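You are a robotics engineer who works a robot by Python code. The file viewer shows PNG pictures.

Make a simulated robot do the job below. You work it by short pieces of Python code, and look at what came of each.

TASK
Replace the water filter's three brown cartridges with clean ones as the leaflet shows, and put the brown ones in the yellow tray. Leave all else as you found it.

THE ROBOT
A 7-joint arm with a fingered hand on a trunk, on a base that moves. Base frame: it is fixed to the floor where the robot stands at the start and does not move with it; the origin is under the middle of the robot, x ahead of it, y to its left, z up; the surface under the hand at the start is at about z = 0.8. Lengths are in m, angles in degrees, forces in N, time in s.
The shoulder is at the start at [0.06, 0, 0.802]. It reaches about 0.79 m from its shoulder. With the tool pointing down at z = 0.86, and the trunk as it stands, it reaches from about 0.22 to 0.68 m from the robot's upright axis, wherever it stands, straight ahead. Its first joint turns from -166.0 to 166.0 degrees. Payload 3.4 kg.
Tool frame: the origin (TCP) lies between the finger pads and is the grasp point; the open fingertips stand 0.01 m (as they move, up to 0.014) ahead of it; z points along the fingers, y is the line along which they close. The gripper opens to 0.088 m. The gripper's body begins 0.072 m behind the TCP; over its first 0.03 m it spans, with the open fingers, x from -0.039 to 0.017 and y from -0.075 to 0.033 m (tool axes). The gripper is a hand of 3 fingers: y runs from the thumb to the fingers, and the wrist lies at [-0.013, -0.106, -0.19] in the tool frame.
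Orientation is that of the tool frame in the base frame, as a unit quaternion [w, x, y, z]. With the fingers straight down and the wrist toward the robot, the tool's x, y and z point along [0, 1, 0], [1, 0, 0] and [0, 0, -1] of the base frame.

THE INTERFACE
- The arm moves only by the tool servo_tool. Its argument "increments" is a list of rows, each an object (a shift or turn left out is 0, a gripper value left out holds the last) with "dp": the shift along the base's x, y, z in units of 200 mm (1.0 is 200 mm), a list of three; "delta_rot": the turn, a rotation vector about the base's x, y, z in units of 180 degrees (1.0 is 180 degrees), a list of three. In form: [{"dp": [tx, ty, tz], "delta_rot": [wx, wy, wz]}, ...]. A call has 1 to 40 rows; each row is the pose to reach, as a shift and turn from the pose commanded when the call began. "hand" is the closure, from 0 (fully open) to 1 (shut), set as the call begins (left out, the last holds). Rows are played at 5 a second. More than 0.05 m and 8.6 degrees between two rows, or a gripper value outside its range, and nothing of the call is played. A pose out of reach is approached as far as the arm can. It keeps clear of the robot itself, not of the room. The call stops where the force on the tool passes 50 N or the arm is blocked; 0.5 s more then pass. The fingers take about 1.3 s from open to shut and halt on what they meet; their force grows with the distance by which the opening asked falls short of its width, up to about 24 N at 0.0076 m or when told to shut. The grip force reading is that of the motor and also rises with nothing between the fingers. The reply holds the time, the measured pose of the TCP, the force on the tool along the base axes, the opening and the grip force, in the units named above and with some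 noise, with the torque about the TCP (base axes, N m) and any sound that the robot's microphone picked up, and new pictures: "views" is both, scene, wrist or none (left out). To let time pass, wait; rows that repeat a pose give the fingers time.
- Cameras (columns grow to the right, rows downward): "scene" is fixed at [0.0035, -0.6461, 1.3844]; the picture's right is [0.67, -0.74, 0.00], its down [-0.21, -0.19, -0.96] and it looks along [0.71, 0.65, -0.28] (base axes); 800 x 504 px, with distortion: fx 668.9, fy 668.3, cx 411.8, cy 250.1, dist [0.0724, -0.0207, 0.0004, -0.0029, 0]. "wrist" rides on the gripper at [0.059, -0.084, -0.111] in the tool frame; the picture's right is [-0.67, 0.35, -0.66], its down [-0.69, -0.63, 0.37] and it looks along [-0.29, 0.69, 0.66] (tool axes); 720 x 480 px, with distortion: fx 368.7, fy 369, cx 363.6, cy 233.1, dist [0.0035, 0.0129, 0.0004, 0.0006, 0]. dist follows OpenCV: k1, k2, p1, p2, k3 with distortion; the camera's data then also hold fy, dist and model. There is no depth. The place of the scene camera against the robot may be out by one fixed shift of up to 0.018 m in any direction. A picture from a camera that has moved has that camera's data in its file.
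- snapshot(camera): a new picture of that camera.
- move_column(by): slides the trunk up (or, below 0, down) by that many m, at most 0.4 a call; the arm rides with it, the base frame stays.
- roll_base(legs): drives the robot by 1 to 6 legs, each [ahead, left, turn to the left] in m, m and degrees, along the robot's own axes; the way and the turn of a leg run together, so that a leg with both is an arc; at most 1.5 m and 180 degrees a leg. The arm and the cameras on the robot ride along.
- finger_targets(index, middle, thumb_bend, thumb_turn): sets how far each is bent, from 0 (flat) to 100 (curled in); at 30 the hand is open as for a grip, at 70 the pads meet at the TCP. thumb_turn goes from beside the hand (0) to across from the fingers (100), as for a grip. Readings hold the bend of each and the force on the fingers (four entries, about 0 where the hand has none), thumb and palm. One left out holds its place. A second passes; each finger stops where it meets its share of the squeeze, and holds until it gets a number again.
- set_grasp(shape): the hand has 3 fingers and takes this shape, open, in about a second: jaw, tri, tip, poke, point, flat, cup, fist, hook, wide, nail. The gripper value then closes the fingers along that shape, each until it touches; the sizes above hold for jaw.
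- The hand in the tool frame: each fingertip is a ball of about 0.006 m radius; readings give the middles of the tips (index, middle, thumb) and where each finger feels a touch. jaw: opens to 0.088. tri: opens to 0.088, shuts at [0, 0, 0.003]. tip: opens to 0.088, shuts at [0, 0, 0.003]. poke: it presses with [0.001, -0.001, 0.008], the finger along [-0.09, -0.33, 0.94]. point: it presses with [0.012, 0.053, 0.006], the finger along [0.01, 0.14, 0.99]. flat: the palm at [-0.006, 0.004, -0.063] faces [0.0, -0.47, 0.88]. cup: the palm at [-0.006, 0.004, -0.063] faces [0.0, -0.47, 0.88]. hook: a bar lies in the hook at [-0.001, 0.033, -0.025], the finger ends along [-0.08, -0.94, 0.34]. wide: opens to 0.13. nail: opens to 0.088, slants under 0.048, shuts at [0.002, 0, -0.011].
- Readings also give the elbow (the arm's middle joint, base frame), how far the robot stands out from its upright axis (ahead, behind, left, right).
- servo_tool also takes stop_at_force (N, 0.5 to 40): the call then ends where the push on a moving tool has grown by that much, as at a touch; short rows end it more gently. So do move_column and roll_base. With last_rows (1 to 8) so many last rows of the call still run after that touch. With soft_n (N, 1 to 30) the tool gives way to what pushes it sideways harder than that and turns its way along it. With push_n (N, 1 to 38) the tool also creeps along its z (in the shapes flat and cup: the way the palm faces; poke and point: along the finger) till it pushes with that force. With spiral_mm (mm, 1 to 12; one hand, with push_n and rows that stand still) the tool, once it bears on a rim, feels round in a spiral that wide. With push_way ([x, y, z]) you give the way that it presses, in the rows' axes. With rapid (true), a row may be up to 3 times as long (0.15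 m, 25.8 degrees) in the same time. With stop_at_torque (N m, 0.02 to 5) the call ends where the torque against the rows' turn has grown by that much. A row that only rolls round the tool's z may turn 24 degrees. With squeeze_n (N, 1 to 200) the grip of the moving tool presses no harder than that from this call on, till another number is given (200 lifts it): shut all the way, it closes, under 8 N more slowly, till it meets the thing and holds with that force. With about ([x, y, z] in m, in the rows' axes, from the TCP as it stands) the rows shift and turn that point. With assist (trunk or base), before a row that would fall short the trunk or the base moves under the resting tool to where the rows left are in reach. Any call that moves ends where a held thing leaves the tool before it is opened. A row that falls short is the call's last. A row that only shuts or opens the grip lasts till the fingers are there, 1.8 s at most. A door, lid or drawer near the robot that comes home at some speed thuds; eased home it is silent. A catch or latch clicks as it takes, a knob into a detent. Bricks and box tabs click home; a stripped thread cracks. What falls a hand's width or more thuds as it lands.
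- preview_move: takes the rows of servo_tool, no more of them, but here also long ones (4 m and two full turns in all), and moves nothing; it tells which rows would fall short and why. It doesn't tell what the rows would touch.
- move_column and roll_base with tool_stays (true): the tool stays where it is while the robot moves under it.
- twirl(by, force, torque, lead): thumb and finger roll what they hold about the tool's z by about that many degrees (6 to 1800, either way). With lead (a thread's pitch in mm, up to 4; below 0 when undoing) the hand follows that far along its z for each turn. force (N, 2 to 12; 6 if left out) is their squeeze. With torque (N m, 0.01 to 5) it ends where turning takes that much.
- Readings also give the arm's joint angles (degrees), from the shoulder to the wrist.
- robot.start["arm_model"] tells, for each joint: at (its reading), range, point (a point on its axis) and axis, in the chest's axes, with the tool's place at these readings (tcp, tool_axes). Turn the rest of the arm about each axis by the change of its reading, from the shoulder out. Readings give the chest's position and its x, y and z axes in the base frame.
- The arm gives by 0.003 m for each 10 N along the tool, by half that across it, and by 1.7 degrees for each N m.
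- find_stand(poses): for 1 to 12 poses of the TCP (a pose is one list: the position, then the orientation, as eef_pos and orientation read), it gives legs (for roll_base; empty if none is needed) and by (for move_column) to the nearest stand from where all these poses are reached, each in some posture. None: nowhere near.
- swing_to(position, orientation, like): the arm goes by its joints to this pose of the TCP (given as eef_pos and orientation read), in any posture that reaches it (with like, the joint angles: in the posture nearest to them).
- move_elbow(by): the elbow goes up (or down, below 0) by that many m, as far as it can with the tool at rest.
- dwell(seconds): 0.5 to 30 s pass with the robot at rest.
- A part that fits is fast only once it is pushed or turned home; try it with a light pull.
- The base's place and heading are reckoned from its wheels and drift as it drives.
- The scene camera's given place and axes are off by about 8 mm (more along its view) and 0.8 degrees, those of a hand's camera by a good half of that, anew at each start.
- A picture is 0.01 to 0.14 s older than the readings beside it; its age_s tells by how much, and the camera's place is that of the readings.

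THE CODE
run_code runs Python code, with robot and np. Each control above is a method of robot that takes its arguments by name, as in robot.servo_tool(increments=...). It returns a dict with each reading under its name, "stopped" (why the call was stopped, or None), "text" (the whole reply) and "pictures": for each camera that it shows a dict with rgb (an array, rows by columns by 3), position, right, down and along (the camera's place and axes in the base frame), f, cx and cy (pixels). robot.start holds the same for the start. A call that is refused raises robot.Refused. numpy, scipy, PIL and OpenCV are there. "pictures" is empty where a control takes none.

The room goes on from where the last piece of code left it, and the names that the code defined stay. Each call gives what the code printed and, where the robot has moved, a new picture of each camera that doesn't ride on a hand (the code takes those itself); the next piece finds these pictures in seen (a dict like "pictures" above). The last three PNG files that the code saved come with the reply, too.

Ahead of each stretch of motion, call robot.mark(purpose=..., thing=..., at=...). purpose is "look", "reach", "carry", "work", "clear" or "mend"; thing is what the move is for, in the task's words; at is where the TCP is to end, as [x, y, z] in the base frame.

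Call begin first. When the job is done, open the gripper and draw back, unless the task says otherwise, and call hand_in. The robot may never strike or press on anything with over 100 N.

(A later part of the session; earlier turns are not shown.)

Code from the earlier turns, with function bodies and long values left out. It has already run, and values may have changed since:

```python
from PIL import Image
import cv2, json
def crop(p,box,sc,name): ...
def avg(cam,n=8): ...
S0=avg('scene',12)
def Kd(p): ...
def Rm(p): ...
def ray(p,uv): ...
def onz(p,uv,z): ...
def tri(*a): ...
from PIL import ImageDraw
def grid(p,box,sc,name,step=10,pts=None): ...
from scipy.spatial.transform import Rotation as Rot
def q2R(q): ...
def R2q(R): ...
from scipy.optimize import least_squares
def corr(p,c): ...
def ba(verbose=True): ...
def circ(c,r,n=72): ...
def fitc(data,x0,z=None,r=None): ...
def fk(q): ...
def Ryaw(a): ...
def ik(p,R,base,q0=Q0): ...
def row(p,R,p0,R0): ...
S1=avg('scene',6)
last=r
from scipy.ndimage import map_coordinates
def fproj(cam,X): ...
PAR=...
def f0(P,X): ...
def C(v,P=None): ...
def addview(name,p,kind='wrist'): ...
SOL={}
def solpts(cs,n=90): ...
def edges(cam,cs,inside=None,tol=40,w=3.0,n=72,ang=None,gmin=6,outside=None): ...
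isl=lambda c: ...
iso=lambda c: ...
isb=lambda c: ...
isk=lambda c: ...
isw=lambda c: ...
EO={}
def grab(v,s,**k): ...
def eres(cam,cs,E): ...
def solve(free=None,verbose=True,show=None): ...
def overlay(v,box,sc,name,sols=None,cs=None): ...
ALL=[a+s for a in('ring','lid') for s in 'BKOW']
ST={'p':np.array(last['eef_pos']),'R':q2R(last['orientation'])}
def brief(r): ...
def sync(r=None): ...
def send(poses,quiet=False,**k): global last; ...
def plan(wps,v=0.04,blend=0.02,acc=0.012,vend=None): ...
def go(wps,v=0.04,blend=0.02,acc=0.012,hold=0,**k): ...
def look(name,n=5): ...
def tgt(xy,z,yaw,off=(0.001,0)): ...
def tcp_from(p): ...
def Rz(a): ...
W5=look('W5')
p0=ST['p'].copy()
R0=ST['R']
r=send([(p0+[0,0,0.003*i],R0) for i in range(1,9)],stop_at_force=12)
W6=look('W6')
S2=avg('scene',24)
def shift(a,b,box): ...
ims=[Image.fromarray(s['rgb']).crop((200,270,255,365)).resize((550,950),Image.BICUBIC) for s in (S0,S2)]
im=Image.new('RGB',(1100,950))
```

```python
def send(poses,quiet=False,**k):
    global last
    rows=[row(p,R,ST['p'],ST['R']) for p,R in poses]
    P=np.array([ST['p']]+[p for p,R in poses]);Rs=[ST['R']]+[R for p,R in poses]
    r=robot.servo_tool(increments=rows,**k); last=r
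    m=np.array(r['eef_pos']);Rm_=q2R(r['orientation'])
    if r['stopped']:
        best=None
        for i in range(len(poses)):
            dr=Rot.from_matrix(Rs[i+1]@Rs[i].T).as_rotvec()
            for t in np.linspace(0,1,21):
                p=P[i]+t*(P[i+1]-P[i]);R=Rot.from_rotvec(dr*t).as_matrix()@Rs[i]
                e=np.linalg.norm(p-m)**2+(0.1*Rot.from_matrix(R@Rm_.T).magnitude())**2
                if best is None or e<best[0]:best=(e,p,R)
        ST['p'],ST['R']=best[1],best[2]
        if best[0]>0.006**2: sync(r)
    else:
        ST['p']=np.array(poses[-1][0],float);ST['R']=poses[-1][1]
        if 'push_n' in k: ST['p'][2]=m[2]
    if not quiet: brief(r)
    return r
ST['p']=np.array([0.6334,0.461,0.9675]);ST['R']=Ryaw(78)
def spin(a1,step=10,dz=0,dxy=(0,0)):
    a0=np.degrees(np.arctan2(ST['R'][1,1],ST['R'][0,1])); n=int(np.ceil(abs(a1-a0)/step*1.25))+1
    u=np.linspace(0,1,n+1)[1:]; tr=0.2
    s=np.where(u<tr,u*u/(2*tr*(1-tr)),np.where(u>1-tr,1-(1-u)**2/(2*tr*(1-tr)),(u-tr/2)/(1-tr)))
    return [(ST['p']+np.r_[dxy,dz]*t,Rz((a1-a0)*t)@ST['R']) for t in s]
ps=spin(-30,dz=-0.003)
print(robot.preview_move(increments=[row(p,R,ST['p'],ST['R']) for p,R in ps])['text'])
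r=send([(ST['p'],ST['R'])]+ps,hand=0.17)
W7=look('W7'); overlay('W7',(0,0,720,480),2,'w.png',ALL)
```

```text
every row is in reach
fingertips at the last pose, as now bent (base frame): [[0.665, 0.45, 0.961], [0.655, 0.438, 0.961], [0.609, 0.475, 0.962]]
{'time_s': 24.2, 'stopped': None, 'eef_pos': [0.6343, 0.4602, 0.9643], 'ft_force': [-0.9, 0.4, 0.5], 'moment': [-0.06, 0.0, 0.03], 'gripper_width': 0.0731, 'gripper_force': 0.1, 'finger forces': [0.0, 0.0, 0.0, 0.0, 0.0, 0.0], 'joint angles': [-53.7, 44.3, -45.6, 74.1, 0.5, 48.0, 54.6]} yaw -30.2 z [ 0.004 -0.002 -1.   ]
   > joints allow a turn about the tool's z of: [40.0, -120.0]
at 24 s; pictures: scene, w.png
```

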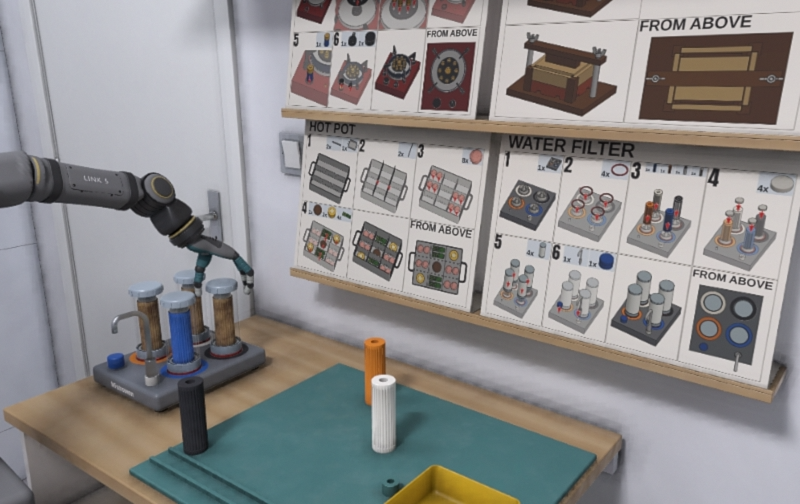

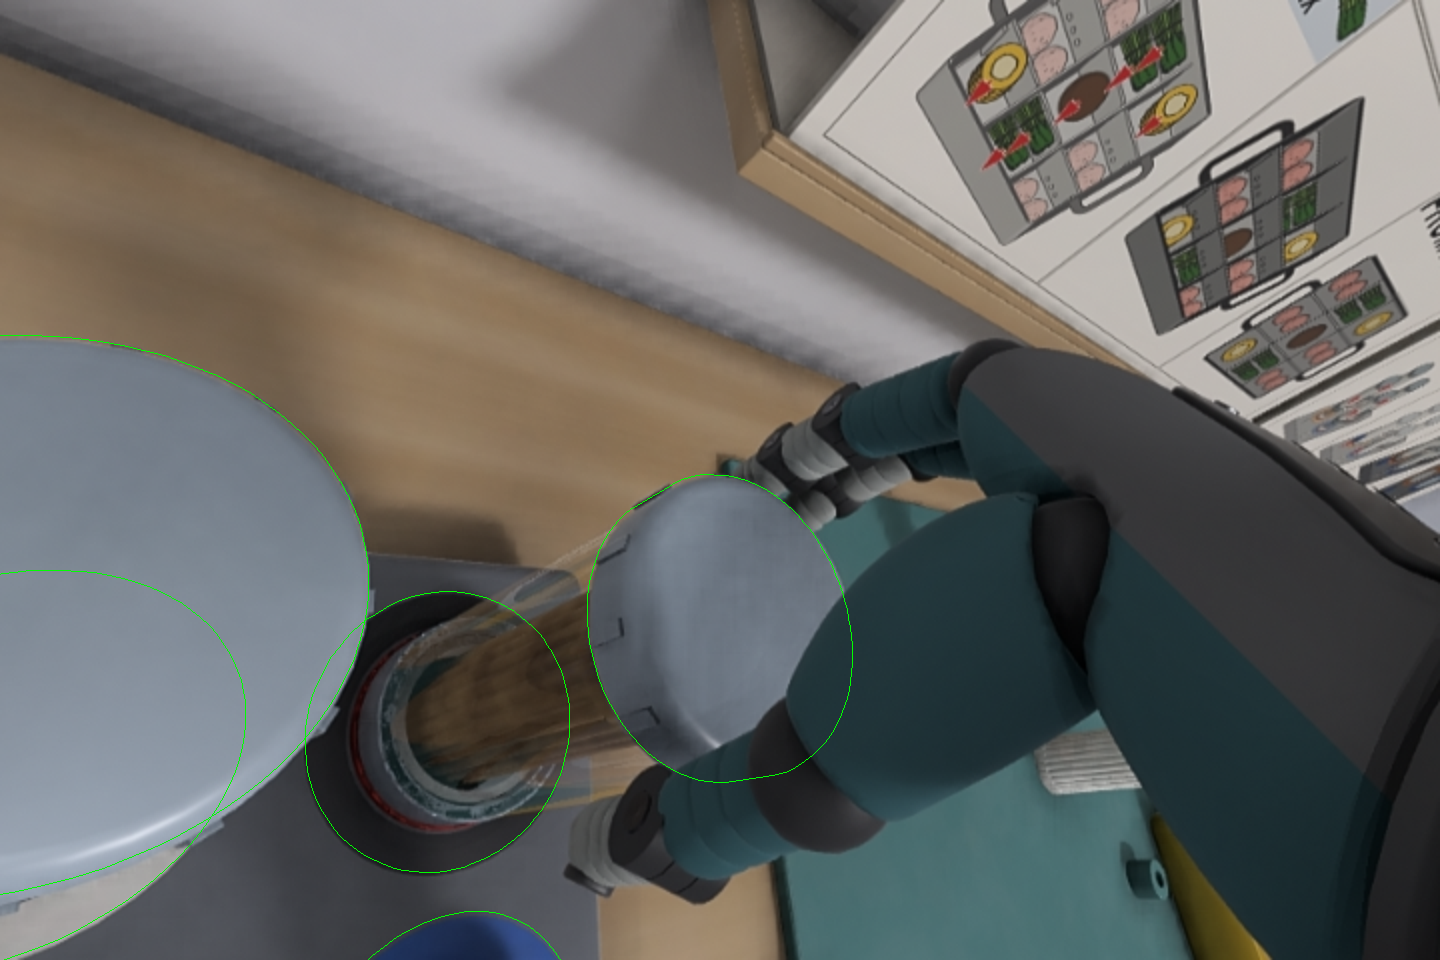

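```python
r=send([(ST['p'],ST['R'])],hand=1.0)
ps=spin(0,step=5,dz=0.004)
r=send(ps+[ps[-1]]*2,stop_at_torque=0.5)
W8=look('W8'); crop(W8,(100,180,500,480),3,'w.png')
```

```text
{'time_s': 26.0, 'stopped': None, 'eef_pos': [0.6347, 0.4597, 0.9645], 'ft_force': [-0.6, 0.2, -0.3], 'moment': [0.03, 0.0, -0.01], 'gripper_width': 0.0485, 'gripper_force': 24.2, 'finger forces': [11.8, 6.2, 0.1, 0.0, 18.9, 0.0], 'joint angles': [-53.7, 44.2, -45.5, 74.2, 0.5, 47.8, 54.5]} yaw -30.2 z [ 0.001 -0.002 -1.   ]
   > mean force: [0.37, 0.08, -0.13]
   > touch: [[0.0052, 0.0257, 0.003], [-0.007, 0.0242, 0.0026], [-0.0001, -0.0298, 0.0019]]
   > joints allow a turn about the tool's z of: [40.0, -120.0]
{'time_s': 28.4, 'stopped': None, 'eef_pos': [0.6349, 0.4607, 0.9638], 'ft_force': [3.0, 0.9, -5.5], 'moment': [0.04, -0.04, -0.07], 'gripper_width': 0.046, 'gripper_force': 23.9, 'finger forces': [16.3, 9.7, 0.0, 0.1, 23.2, 0.0], 'joint angles': [-40.8, 32.4, -28.9, 84.5, 4.0, 30.9, 18.7]} yaw -0.1 z [ 0.006 -0.    -1.   ]
   > mean force: [2.94, 0.52, -6.47]
   > touch: [[0.0055, 0.0259, 0.0029], [-0.0082, 0.0239, 0.0027], [0.0015, -0.0302, 0.002]]
   > joints allow a turn about the tool's z of: [70.0, -90.0]
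at 28 s; pictures: scene, w.png
```

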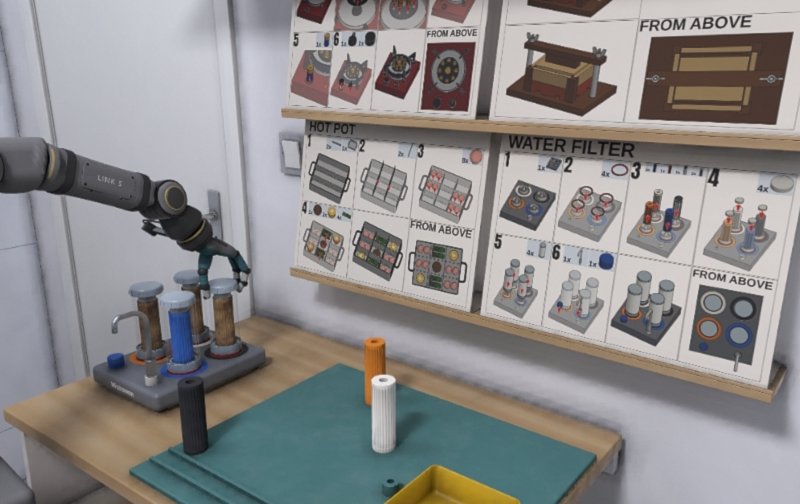

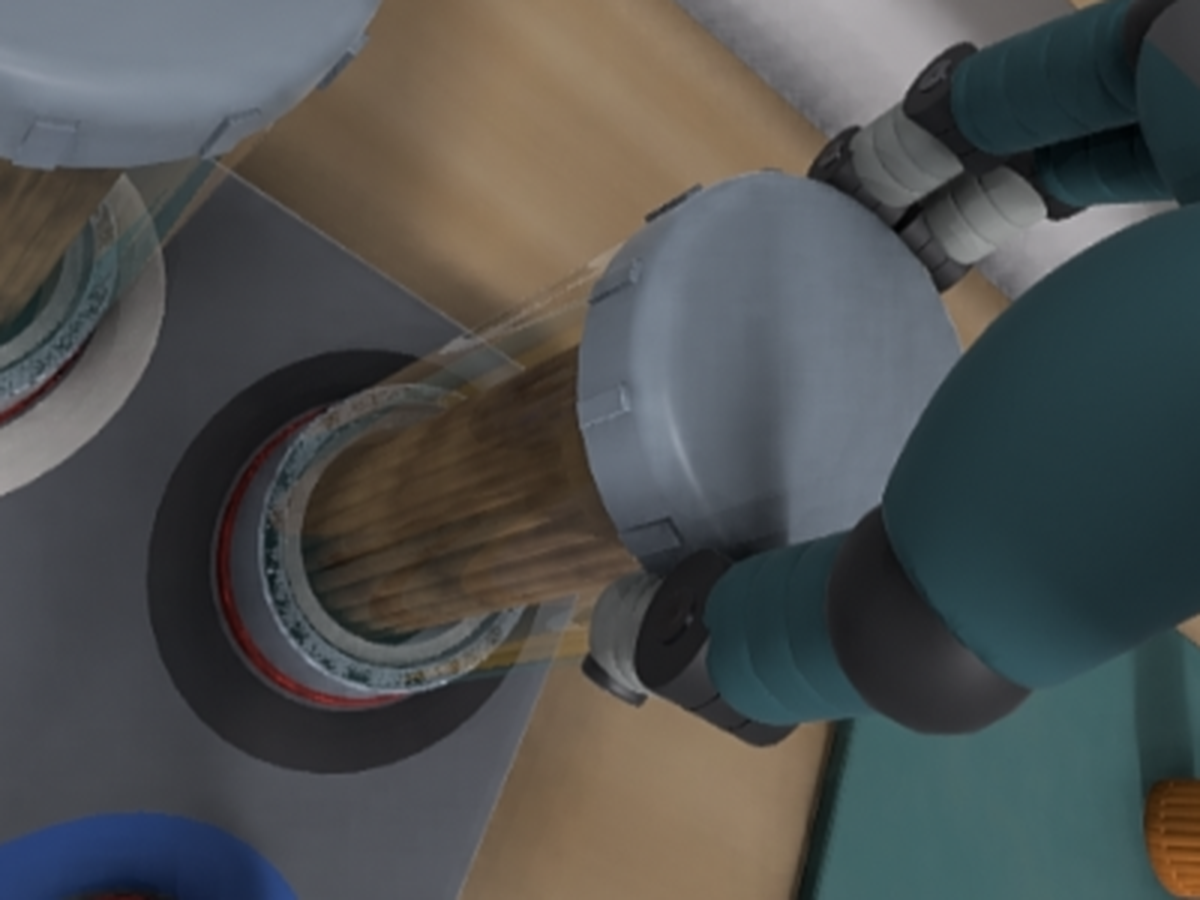

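```python
ps=spin(40,step=5)
r=send(ps+[ps[-1]]*2,stop_at_torque=0.5)
W9=look('W9'); crop(W9,(100,180,500,480),3,'w.png')
```

```text
{'time_s': 31.1, 'stopped': None, 'eef_pos': [0.6356, 0.461, 0.9647], 'ft_force': [1.4, 6.1, -7.1], 'moment': [0.06, -0.12, -0.09], 'gripper_width': 0.0436, 'gripper_force': 24.1, 'finger forces': [18.0, 9.4, 0.0, 0.0, 22.0, 0.1], 'joint angles': [-9.0, 32.7, 2.5, 79.5, 26.0, 36.9, -45.1]} yaw 39.8 z [ 0.004  0.    -1.   ]
   > mean force: [1.89, 5.78, -7.26]
   > touch: [[0.0048, 0.0257, 0.0038], [-0.0073, 0.0239, 0.0043], [0.001, -0.0307, 0.002]]
   > joints allow a turn about the tool's z of: [110.0, -50.0]
at 31 s; pictures: scene, w.png
```

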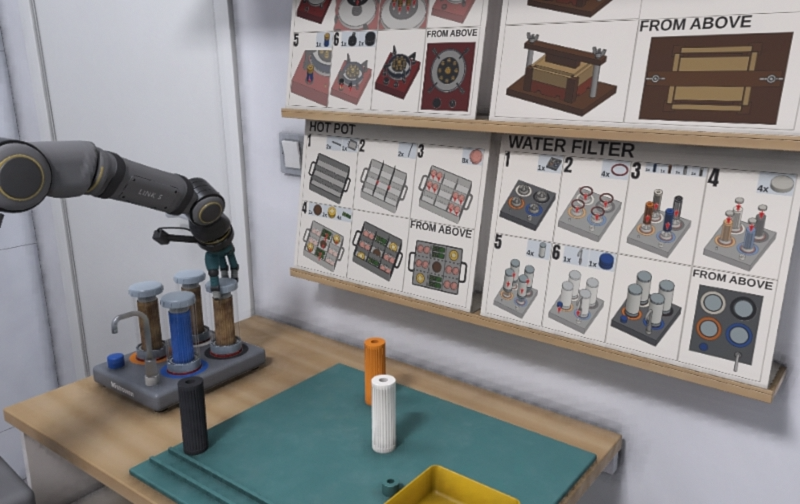

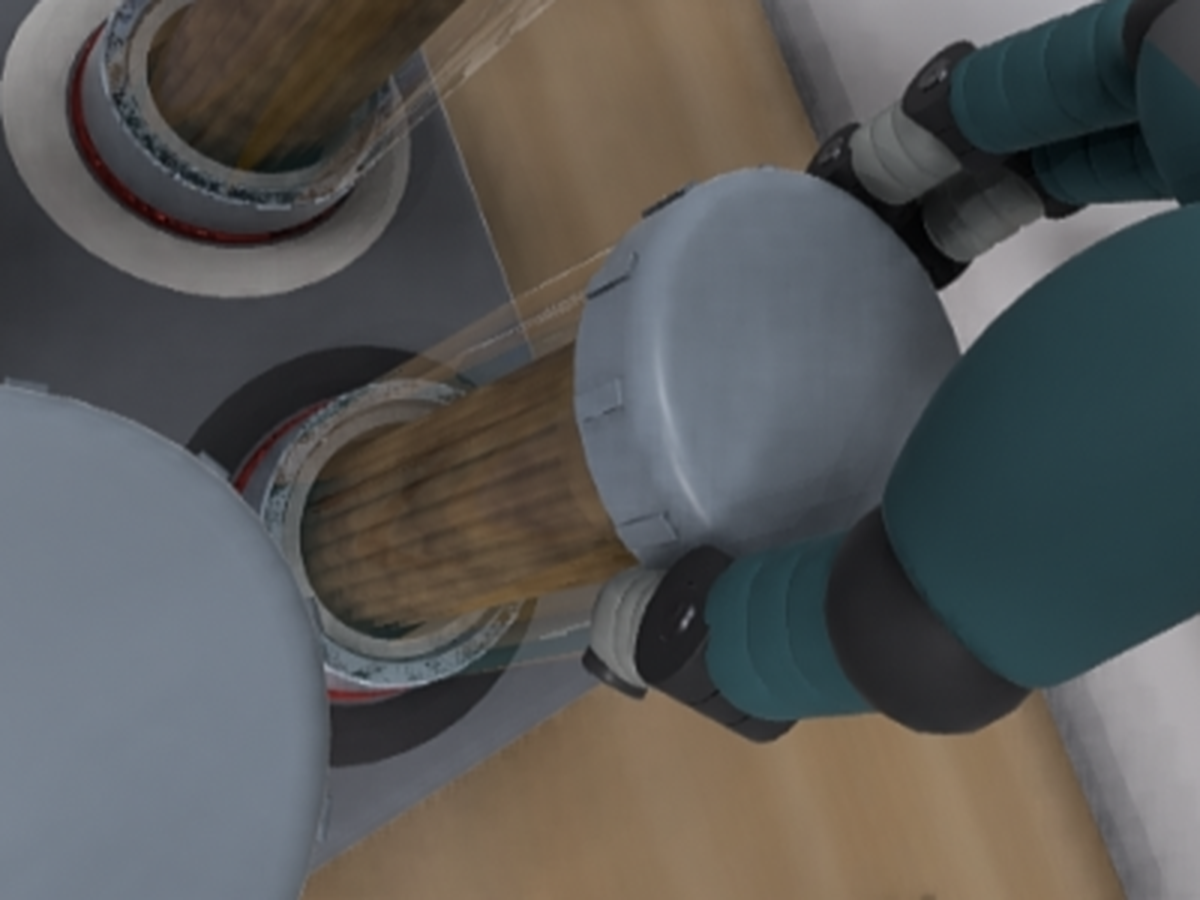

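```python
S3=avg('scene',24)
ims=[Image.fromarray(s['rgb']).crop((200,270,255,365)).resize((550,950),Image.BICUBIC) for s in (S0,S3)]
im=Image.new('RGB',(1100,950));im.paste(ims[0],(0,0));im.paste(ims[1],(550,0));im.save('s.png')
for s in (S0,S1,S2,S3):
    a=s['rgb'].astype(float)
    print((a[342:360,219:225,1].mean(1)).round(0)); print('  ',(a[342:360,219:225,0]-a[342:360,219:225,1]).mean(1).round(0))
for s in (S0,S3): print(s['rgb'][276:298,210:214,:].astype(float).mean((1,2)).round(0))
```

```text
[69. 64. 60. 56. 63. 90. 86. 84. 81. 77. 76. 73. 66. 42. 26. 28. 25. 41.]
   [17. 16. 14.  9.  3. -3. -6. -7. -6. -6. -6. -1. 11. 26. 31. 21. 10.  2.]
[ 78.  74.  69.  66.  73. 112. 111. 109. 106. 102.  99.  96.  87.  57.
  36.  37.  33.  52.]
   [19. 18. 15. 10.  3. -4. -8. -8. -8. -8. -6. -0. 16. 35. 41. 29. 13.  3.]
[48. 43. 36. 37. 59. 75. 74. 72. 68. 64. 60. 56. 49. 28. 18. 23. 23. 36.]
   [12. 10.  8.  4. -0. -4. -6. -6. -6. -6. -4. -1.  8. 19. 22. 15.  6.  1.]
[ 70.  64.  58.  65.  93. 102. 100.  99.  97.  92.  87.  82.  56.  38.
  31.  36.  32.  50.]
   [17. 15. 12.  6. -1. -6. -8. -8. -8. -7. -6.  1. 16. 32. 36. 24. 10.  2.]
[175. 176. 176. 176. 178. 178. 177. 177. 177. 178. 179. 169. 151. 144.
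 144. 144. 143. 149. 161. 159. 146. 133.]
[ 42.  63.  68.  69.  73.  73.  72.  76.  78.  75.  73.  70.  58.  49.
  50.  78. 110. 141. 153. 155. 149. 134.]
at 31 s; pictures: s.png
```

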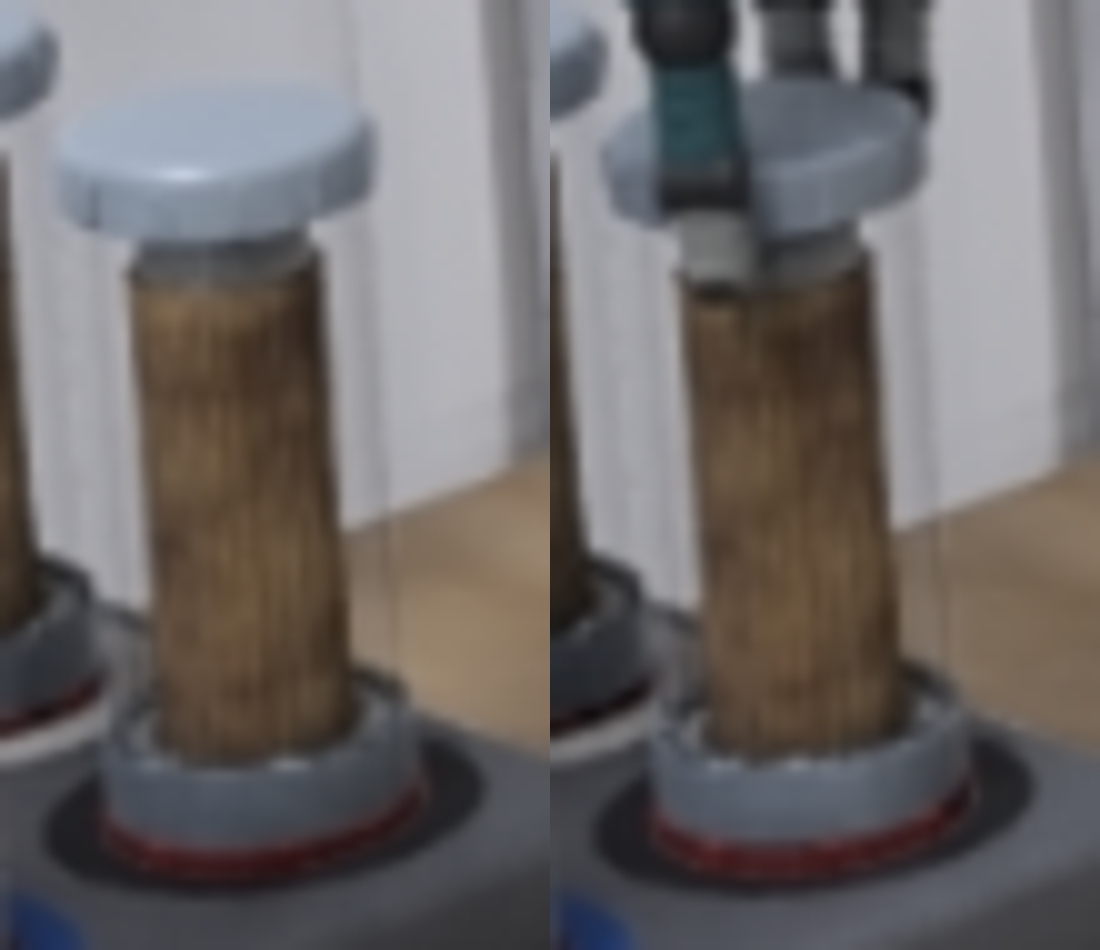

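```python
def yawof(R): return np.degrees(np.arctan2(R[1,1],R[0,1]))
def screw(a1,e_tool,step=7,dz=0,dxy=(0,0),lead=0.0056):
    # e_tool: housing axis from the TCP, tool x,y
    a0=yawof(ST['R']); out=[]; e=np.r_[e_tool,0]
    for p,R in spin(a1,step=step,dz=dz+lead*(a1-a0)/360,dxy=dxy):
        out.append((p+ST['R']@e-R@e,R))
    return out
e=(Ryaw(-30).T@(np.r_[PAR['sK'],0]-[0.6347,0.4597,0]))[:2]; print(e)
ps=screw(80,e,dxy=(0.0003,0.001))
r=send(ps+[ps[-1]]*2,stop_at_torque=0.5)
S4=avg('scene',12)
a=S4['rgb'].astype(float);print((a[340:360,219:225,1].mean(1)).round(0))
W10=look('W10'); crop(W10,(100,180,500,480),3,'w.png')
```

```text
[ 0.00087655 -0.00119398]
{'time_s': 33.4, 'stopped': None, 'eef_pos': [0.6352, 0.4629, 0.9664], 'ft_force': [-2.0, 3.1, -6.7], 'moment': [0.08, -0.04, -0.07], 'gripper_width': 0.0439, 'gripper_force': 23.9, 'finger forces': [17.1, 9.6, 0.0, 0.1, 23.0, 0.0], 'joint angles': [0.8, 50.1, 14.8, 52.2, 26.0, 67.7, -79.6]} yaw 80.0 z [ 0.007  0.007 -1.   ]
   > mean force: [-1.04, 2.92, -7.73]
   > touch: [[0.0043, 0.0259, 0.0035], [-0.0093, 0.0238, 0.0039], [-0.0001, -0.0301, 0.0019]]
   > joints allow a turn about the tool's z of: [150.0, -10.0]
[49. 50. 47. 39. 35. 60. 99. 76. 67. 67. 64. 60. 54. 50. 31. 18. 16. 24.
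 23. 36.]
at 33 s; pictures: scene, w.png
```

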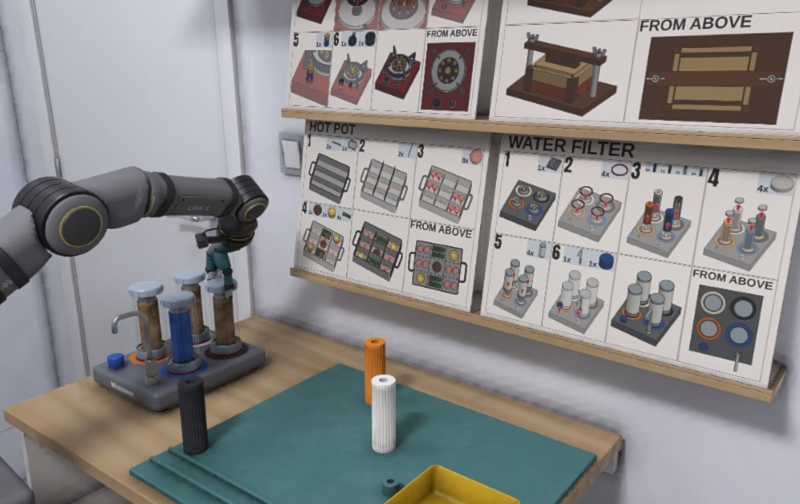

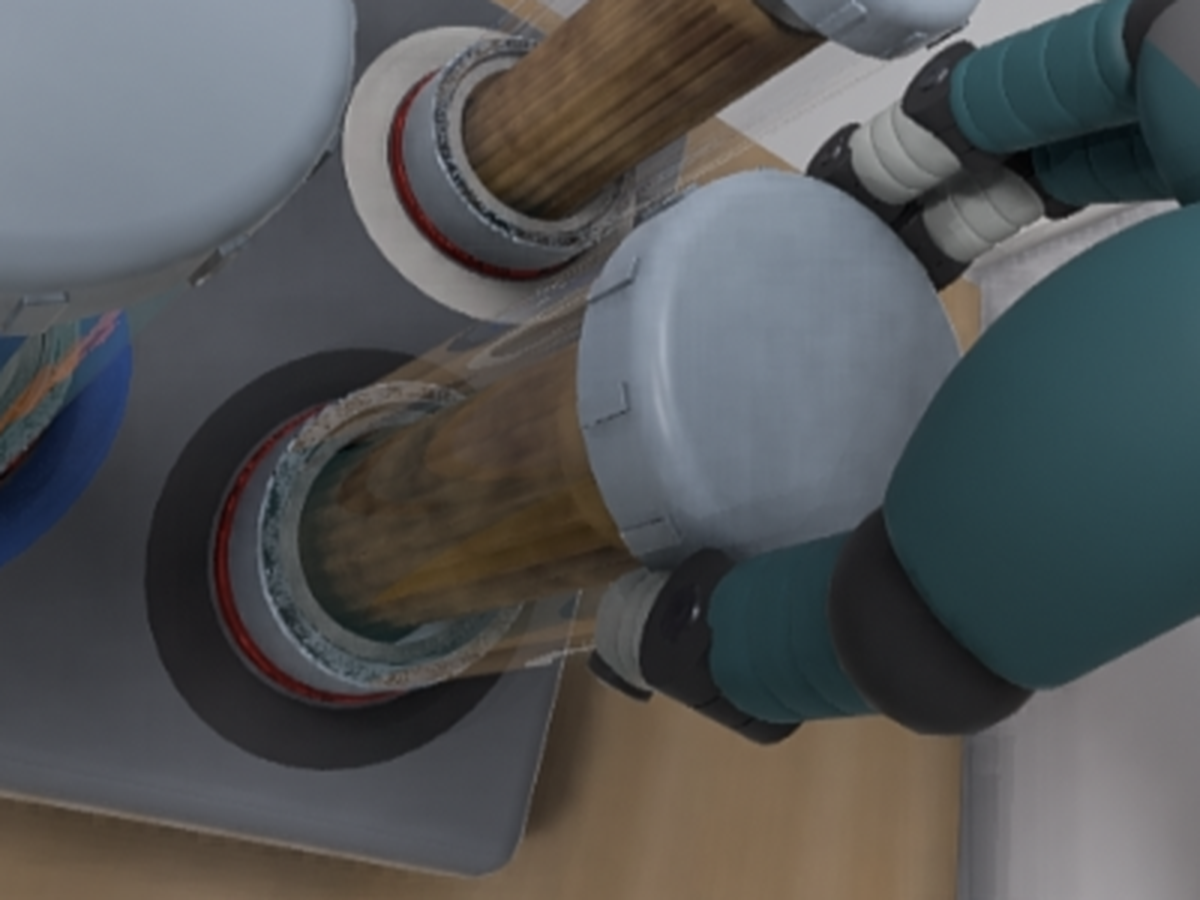

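```python
def rewind(seat,a1,z,hand=0.17):
    t=tgt(PAR['s'+seat],z,a1)
    ps=spin(a1,step=13,dz=t[2]-ST['p'][2],dxy=t[:2]-ST['p'][:2])
    return send([(ST['p'],ST['R'])]+ps,hand=hand)
def grip(seat):
    r=send([(ST['p'],ST['R'])],hand=1.0)
    e=(ST['R'].T@(np.r_[PAR['s'+seat],0]-np.r_[r['eef_pos'][:2],0]))[:2]; print('e',e.round(4)); return e
rewind('K',-52,0.9665)
e=grip('K')
ps=screw(-7,e,dz=0.0035)
r=send(ps+[ps[-1]]*2,stop_at_torque=0.5)
```

```text
{'time_s': 38.8, 'stopped': None, 'eef_pos': [0.6353, 0.4608, 0.9671], 'ft_force': [0.3, -0.5, -0.3], 'moment': [-0.01, -0.01, 0.05], 'gripper_width': 0.0746, 'gripper_force': 0.0, 'finger forces': [0.0, 0.0, 0.0, 0.0, 0.0, 0.1], 'joint angles': [-50.4, 54.9, -48.1, 56.3, 2.1, 68.7, 73.9]} yaw -52.2 z [-0.001 -0.003 -1.   ]
   > joints allow a turn about the tool's z of: [20.0, -140.0]
{'time_s': 40.5, 'stopped': None, 'eef_pos': [0.6356, 0.4605, 0.9669], 'ft_force': [0.3, -2.0, -0.5], 'moment': [0.02, 0.02, 0.0], 'gripper_width': 0.0548, 'gripper_force': 11.9, 'finger forces': [1.6, 0.0, 0.0, 0.0, 0.0, 0.1], 'joint angles': [-50.4, 54.9, -48.1, 56.4, 2.1, 68.7, 73.8]} yaw -52.1 z [-0.001 -0.004 -1.   ]
   > mean force: [-0.03, -0.05, 0.1]
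   > touch: [[0.0035, 0.0235, 0.0037], -, -]
   > joints allow a turn about the tool's z of: [20.0, -140.0]
e [-0.0008 -0.0014]
{'time_s': 43.4, 'stopped': None, 'eef_pos': [0.6355, 0.4636, 0.966], 'ft_force': [3.3, 2.5, -5.9], 'moment': [0.0, -0.16, -0.04], 'gripper_width': 0.0437, 'gripper_force': 24.1, 'finger forces': [16.3, 9.6, 0.0, 0.1, 23.0, 0.0], 'joint angles': [-45.7, 35.0, -34.4, 82.1, 2.5, 34.5, 28.0]} yaw -6.8 z [ 0.001 -0.004 -1.   ]
   > mean force: [3.4, 2.76, -6.57]
   > touch: [[0.0043, 0.0237, 0.0034], [-0.0086, 0.0238, 0.0027], [-0.001, -0.0315, 0.0011]]
   > joints allow a turn about the tool's z of: [60.0, -100.0]
at 43 s; pictures: scene
```

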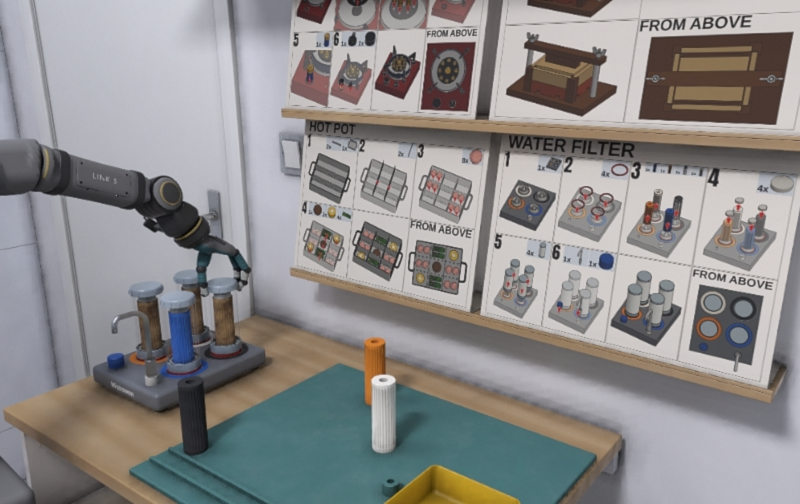

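```python
for a1 in (37,80):
    ps=screw(a1,e)
    r=send(ps+[ps[-1]]*2,stop_at_torque=0.5)
    if r['stopped'] or r['mean force'][2]>-3: break
S5=avg('scene',12)
a=S5['rgb'].astype(float);print((a[340:360,219:225,1].mean(1)).round(0))
W11=look('W11'); crop(W11,(100,180,500,480),3,'w.png')
crop(S5,(160,270,260,380),9,'s.png')
```

```text
{'time_s': 45.6, 'stopped': None, 'eef_pos': [0.6338, 0.4651, 0.9684], 'ft_force': [0.0, 5.3, -7.7], 'moment': [0.07, -0.13, -0.07], 'gripper_width': 0.0438, 'gripper_force': 24.3, 'finger forces': [16.4, 8.8, 0.1, 0.0, 22.9, 0.1], 'joint angles': [-10.0, 32.0, 2.6, 80.3, 22.9, 35.5, -39.5]} yaw 37.0 z [ 0.002 -0.001 -1.   ]
   > mean force: [-0.96, 5.4, -7.8]
   > touch: [[0.0039, 0.0241, 0.0039], [-0.0091, 0.0241, 0.0033], [-0.0006, -0.0316, 0.0009]]
   > joints allow a turn about the tool's z of: [110.0, -50.0]
{'time_s': 48.1, 'stopped': None, 'eef_pos': [0.6323, 0.465, 0.9689], 'ft_force': [-6.5, 3.8, -5.9], 'moment': [0.1, -0.03, 0.0], 'gripper_width': 0.0438, 'gripper_force': 24.0, 'finger forces': [16.7, 8.9, 0.0, 0.0, 22.6, 0.1], 'joint angles': [1.4, 50.1, 16.6, 52.2, 24.1, 67.9, -78.2]} yaw 80.0 z [-0.002  0.002 -1.   ]
   > mean force: [-6.55, 3.85, -6.69]
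   > touch: [[0.0054, 0.0234, 0.0027], [-0.0086, 0.0238, 0.0024], [-0.0004, -0.0306, 0.0014]]
   > joints allow a turn about the tool's z of: [150.0, -10.0]
[49. 49. 44. 36. 35. 49. 72. 77. 73. 72. 69. 64. 60. 49. 26. 17. 16. 23.
 23. 37.]
at 48 s; pictures: scene, w.png, s.png
```

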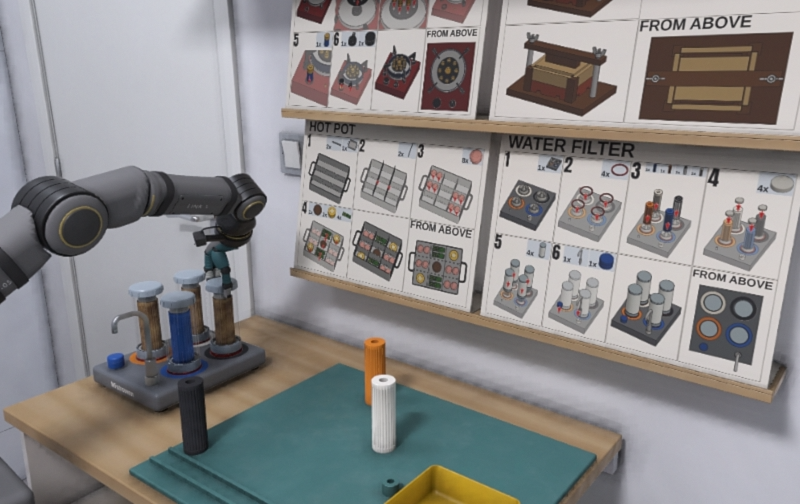

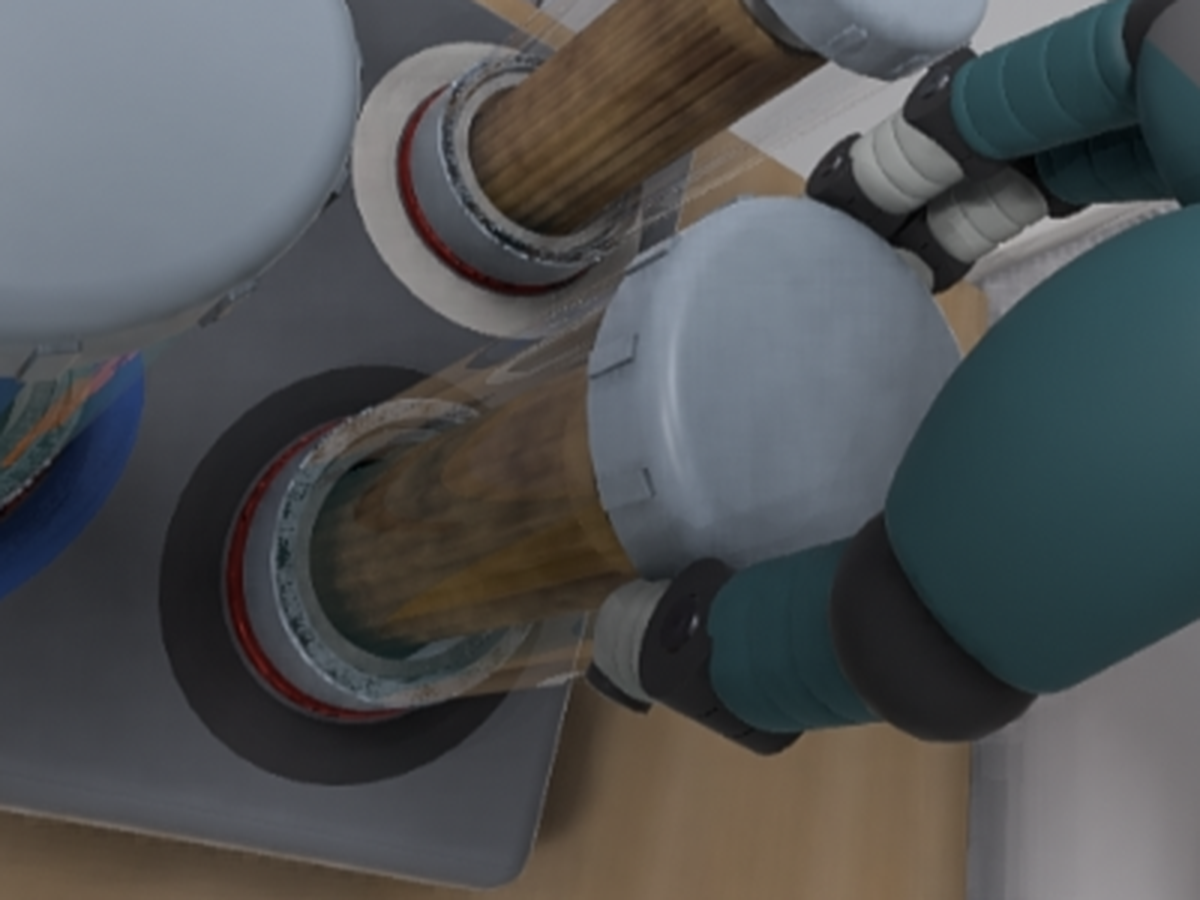

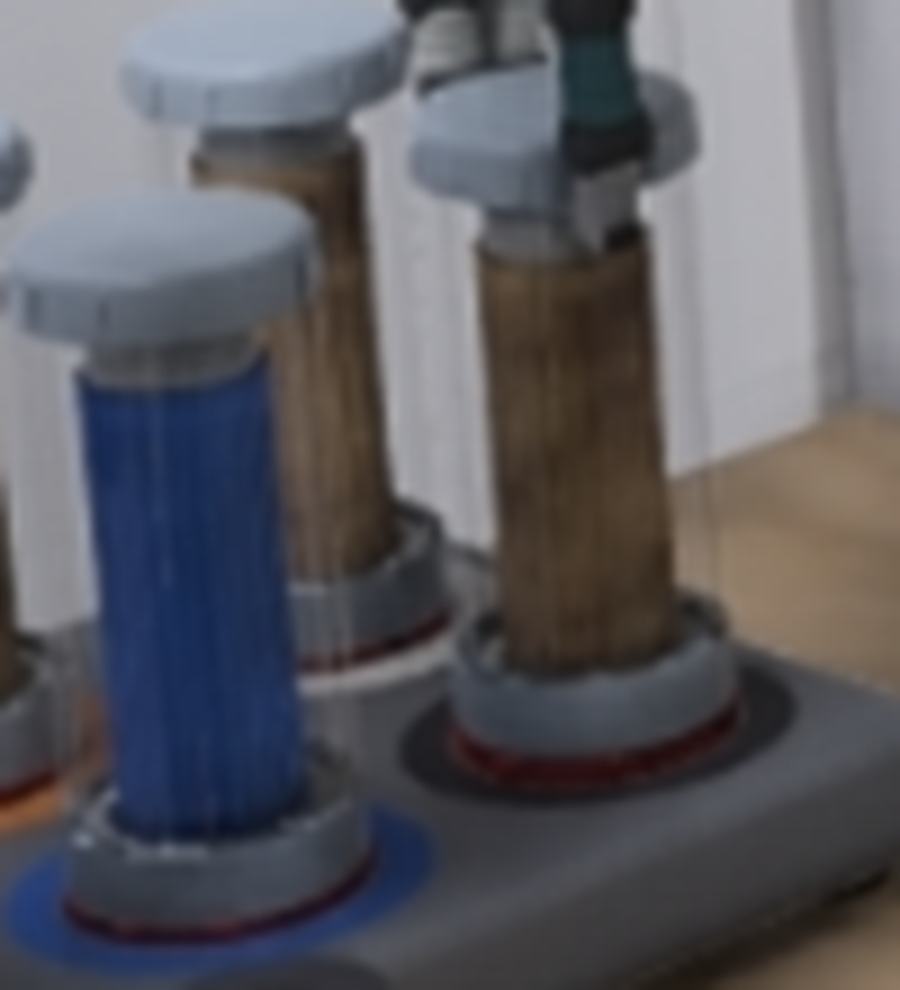

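```python
S5=avg('scene',24)
L=(S1,S2,S3,S4,S5)
im=Image.new('RGB',(5*300,1000))
for i,s in enumerate(L):
    a=s['rgb'].astype(float); a=a*(110/a[340:356,208:242].mean()*0.75)
    im.paste(Image.fromarray(s['rgb']).crop((203,274,240,300)).resize((296,416),Image.BICUBIC),(300*i,0))
    im.paste(Image.fromarray(np.clip(a,0,255).astype(np.uint8)).crop((206,332,243,364)).resize((296,512),Image.BICUBIC),(300*i,450))
d=ImageDraw.Draw(im)
for y in (64,320,450+224,450+352): d.line([0,y,1500,y],fill=(0,255,0))
im.save('s.png')
PAR['hl']=np.r_[PAR['sK'],0.0]
SOL['hlid']=lambda P:[(P['hl'][0],P['hl'][1],c[2]+P['hl'][2],c[3]) for c in SOL['lidK'](P)]
for v in('W2','W3','W4','W5','W6','W7','W8','W9','W10','W11'):
    PAR['hl']=np.r_[PAR['sK'],0.0]; keep=dict(EO); 
    for w in (4,2):
        for s in ('ringK','ringW','lidW','lidB'): grab(v,s,w=w,inside=(lambda c:c[2]>c[0]+6 and c[2]>95) if s.startswith('lid') else (lambda c:c.min()>90) if s=='ringW' else (lambda c:c.max()<75))
        solve(['v_'+v],verbose=False)
    for w in (5,2.5,2):
        grab(v,'hlid',w=w,inside=lambda c:c[2]>c[0]+8 and c[2]>85,outside=lambda c:not(c[1]>c[0]+15)); solve(['hl'],verbose=False)
    print(v,((PAR['hl']-np.r_[PAR['sK'],0])*1000).round(1),len(EO[(v,'hlid')]),(PAR['v_'+v][:3]*1000).round(1)); del EO[(v,'hlid')]
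```

```text
W2 [-0.2  0.   0.3] 70 [-0.1 -0.   0.1]
W3 [0.2 0.7 0.1] 29 [-0.8  0.7  0.1]
W4 [-0.3  0.   0.3] 31 [-1.2  1.   0.5]
W5 [ 0.   1.  -0.2] 40 [-0.4  1.8  0.6]
W6 [ 0.1  0.7 -0.2] 37 [-0.7  0.9 -0.3]
W7 [-0.3  0.3  0.6] 23 [-0.6 -0.4  0.7]
W8 [-0.1  0.2  0.9] 32 [-0.6 -0.   1. ]
W9 [-0.5  0.   1.4] 32 [ 0.5 -0.2  0.8]
W10 [0.  0.4 1. ] 39 [-1.2  1.1  0.2]
W11 [0.3 0.8 1.5] 36 [ 0.4  1.2 -0.5]
at 48 s; pictures: s.png
```

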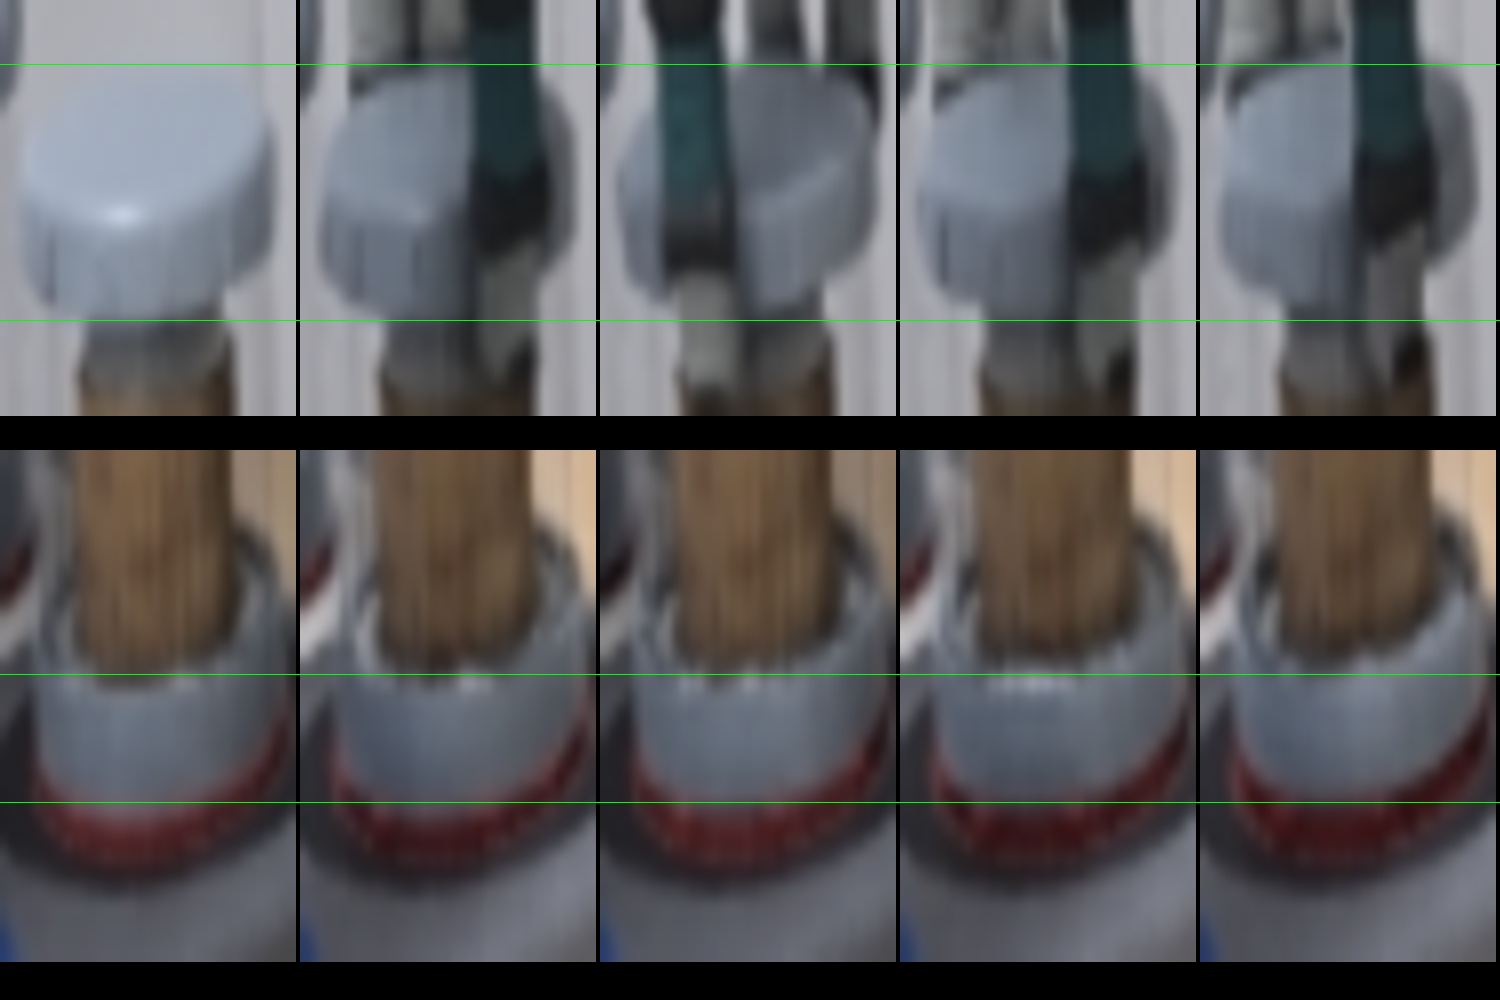

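```python
def rewind(seat,a1,z,hand=0.2,off=(0.001,-0.002)):
    t=tgt(PAR['s'+seat],z,a1,off)
    ps=spin(a1,step=13,dz=t[2]-ST['p'][2],dxy=t[:2]-ST['p'][:2])
    return send([(ST['p'],ST['R'])]+ps,hand=hand)
def touch_e(r):
    t=r.get('touch'); 
    try:
        f=np.mean([x[1] for x in t[:2] if x is not None and not isinstance(x,str)]); return np.array([0.0,(f+t[2][1])/2+0.0004])
    except Exception as ex:
        print('touch?',t); return None
def grip():
    r=send([(ST['p'],ST['R'])]*2,hand=1.0)
    if r['gripper_force']<20: r=send([(ST['p'],ST['R'])]*2)
    e=touch_e(r); print('e',e); return e
print(last.get('touch'))
rewind('K',-52,0.9675)
e=grip()
for i,a1 in enumerate((-7,37,80)):
    ps=screw(a1,e,dz=0.0035 if i==0 else 0,lead=0.003)
    r=send(ps+[ps[-1]]*2,stop_at_torque=0.5)
    if r['stopped'] or r['mean force'][2]>-2.5: break
```

```text
[[0.0054, 0.0234, 0.0027], [-0.0086, 0.0238, 0.0024], [-0.0004, -0.0306, 0.0014]]
{'time_s': 53.4, 'stopped': None, 'eef_pos': [0.6331, 0.4624, 0.9676], 'ft_force': [0.0, 0.4, -0.5], 'moment': [0.02, -0.03, -0.02], 'gripper_width': 0.0707, 'gripper_force': 0.1, 'finger forces': [0.0, 0.0, 0.1, 0.0, 0.0, 0.0], 'joint angles': [-50.3, 53.7, -46.3, 57.4, 0.0, 68.2, 74.8]} yaw -52.1 z [-0.003 -0.003 -1.   ]
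   > joints allow a turn about the tool's z of: [20.0, -140.0]
{'time_s': 55.8, 'stopped': None, 'eef_pos': [0.6332, 0.4629, 0.9673], 'ft_force': [1.8, 1.7, -0.6], 'moment': [0.01, -0.03, 0.04], 'gripper_width': 0.0444, 'gripper_force': 24.4, 'finger forces': [15.0, 8.9, 0.0, 0.0, 24.4, 0.0], 'joint angles': [-50.4, 53.5, -46.2, 57.7, 0.0, 68.0, 74.8]} yaw -51.8 z [ 0.001 -0.004 -1.   ]
   > mean force: [0.19, 0.22, -0.07]
   > touch: [[0.0037, 0.0255, 0.0026], [-0.0096, 0.0256, 0.0029], [0.0001, -0.0288, 0.0015]]
   > joints allow a turn about the tool's z of: [20.0, -140.0]
e [ 0.       -0.001225]
{'time_s': 58.5, 'stopped': None, 'eef_pos': [0.6338, 0.4628, 0.9674], 'ft_force': [-3.2, 2.9, -8.9], 'moment': [-0.01, -0.09, -0.06], 'gripper_width': 0.0427, 'gripper_force': 24.1, 'finger forces': [14.4, 7.9, 0.1, 0.0, 26.4, 0.0], 'joint angles': [-45.2, 34.4, -33.4, 82.7, 0.9, 34.2, 29.2]} yaw -7.0 z [ 0.003 -0.003 -1.   ]
   > mean force: [-3.86, 2.14, -8.73]
   > touch: [[0.0051, 0.0267, 0.0027], [-0.0087, 0.0254, 0.0049], [0.0001, -0.029, 0.0012]]
   > joints allow a turn about the tool's z of: [60.0, -100.0]
{'time_s': 60.7, 'stopped': None, 'eef_pos': [0.6326, 0.4631, 0.9677], 'ft_force': [-3.7, 1.0, -9.9], 'moment': [-0.01, -0.03, -0.05], 'gripper_width': 0.0425, 'gripper_force': 24.4, 'finger forces': [14.9, 8.0, 0.0, 0.1, 25.3, 0.1], 'joint angles': [-8.6, 31.7, 4.1, 80.8, 22.0, 34.9, -39.4]} yaw 37.0 z [ 0.006 -0.001 -1.   ]
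   > mean force: [-3.63, 1.27, -8.42]
   > touch: [[0.0047, 0.0258, 0.0026], [-0.0088, 0.0255, 0.0041], [-0.0006, -0.0285, 0.001]]
   > joints allow a turn about the tool's z of: [110.0, -50.0]
{'time_s': 63.0, 'stopped': None, 'eef_pos': [0.6321, 0.4625, 0.9697], 'ft_force': [-5.1, 1.8, -7.7], 'moment': [0.08, -0.01, -0.05], 'gripper_width': 0.0424, 'gripper_force': 23.8, 'finger forces': [16.2, 9.2, 0.0, 0.0, 25.0, 0.0], 'joint angles': [2.2, 50.3, 18.0, 52.0, 22.9, 67.8, -78.0]} yaw 80.0 z [ 0.002 -0.    -1.   ]
   > mean force: [-5.66, 1.64, -8.1]
   > touch: [[0.0063, 0.0257, 0.0025], [-0.0076, 0.0266, 0.0026], [-0.001, -0.0292, 0.0005]]
   > joints allow a turn about the tool's z of: [150.0, -10.0]
at 63 s; pictures: scene
```

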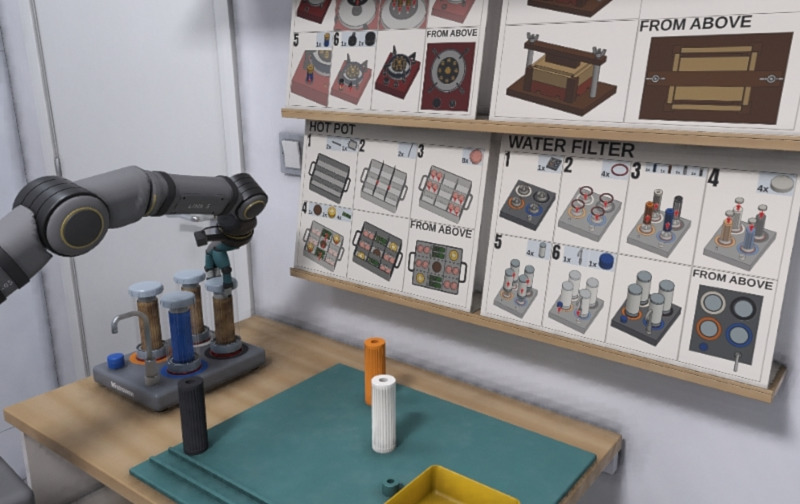

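```python
S6=avg('scene',24)
def strip(L,name='s.png',dx=0,dy=0):
    im=Image.new('RGB',(len(L)*300,1000))
    for i,s in enumerate(L):
        a=s['rgb'].astype(float); a=a*(110/a[340+dy:356+dy,208+dx:242+dx].mean()*0.75)
        im.paste(Image.fromarray(s['rgb']).crop((203+dx,274+dy,240+dx,300+dy)).resize((296,416),Image.BICUBIC),(300*i,0))
        im.paste(Image.fromarray(np.clip(a,0,255).astype(np.uint8)).crop((206+dx,332+dy,243+dx,364+dy)).resize((296,512),Image.BICUBIC),(300*i,450))
    d=ImageDraw.Draw(im)
    for y in (64,320,450+224,450+352): d.line([0,y,1500,y],fill=(0,255,0))
    im.save(name)
strip((S1,S2,S4,S5,S6))
W12=look('W12'); crop(W12,(130,280,300,450),7,'w.png')
```

```text
at 63 s; pictures: s.png, w.png
```

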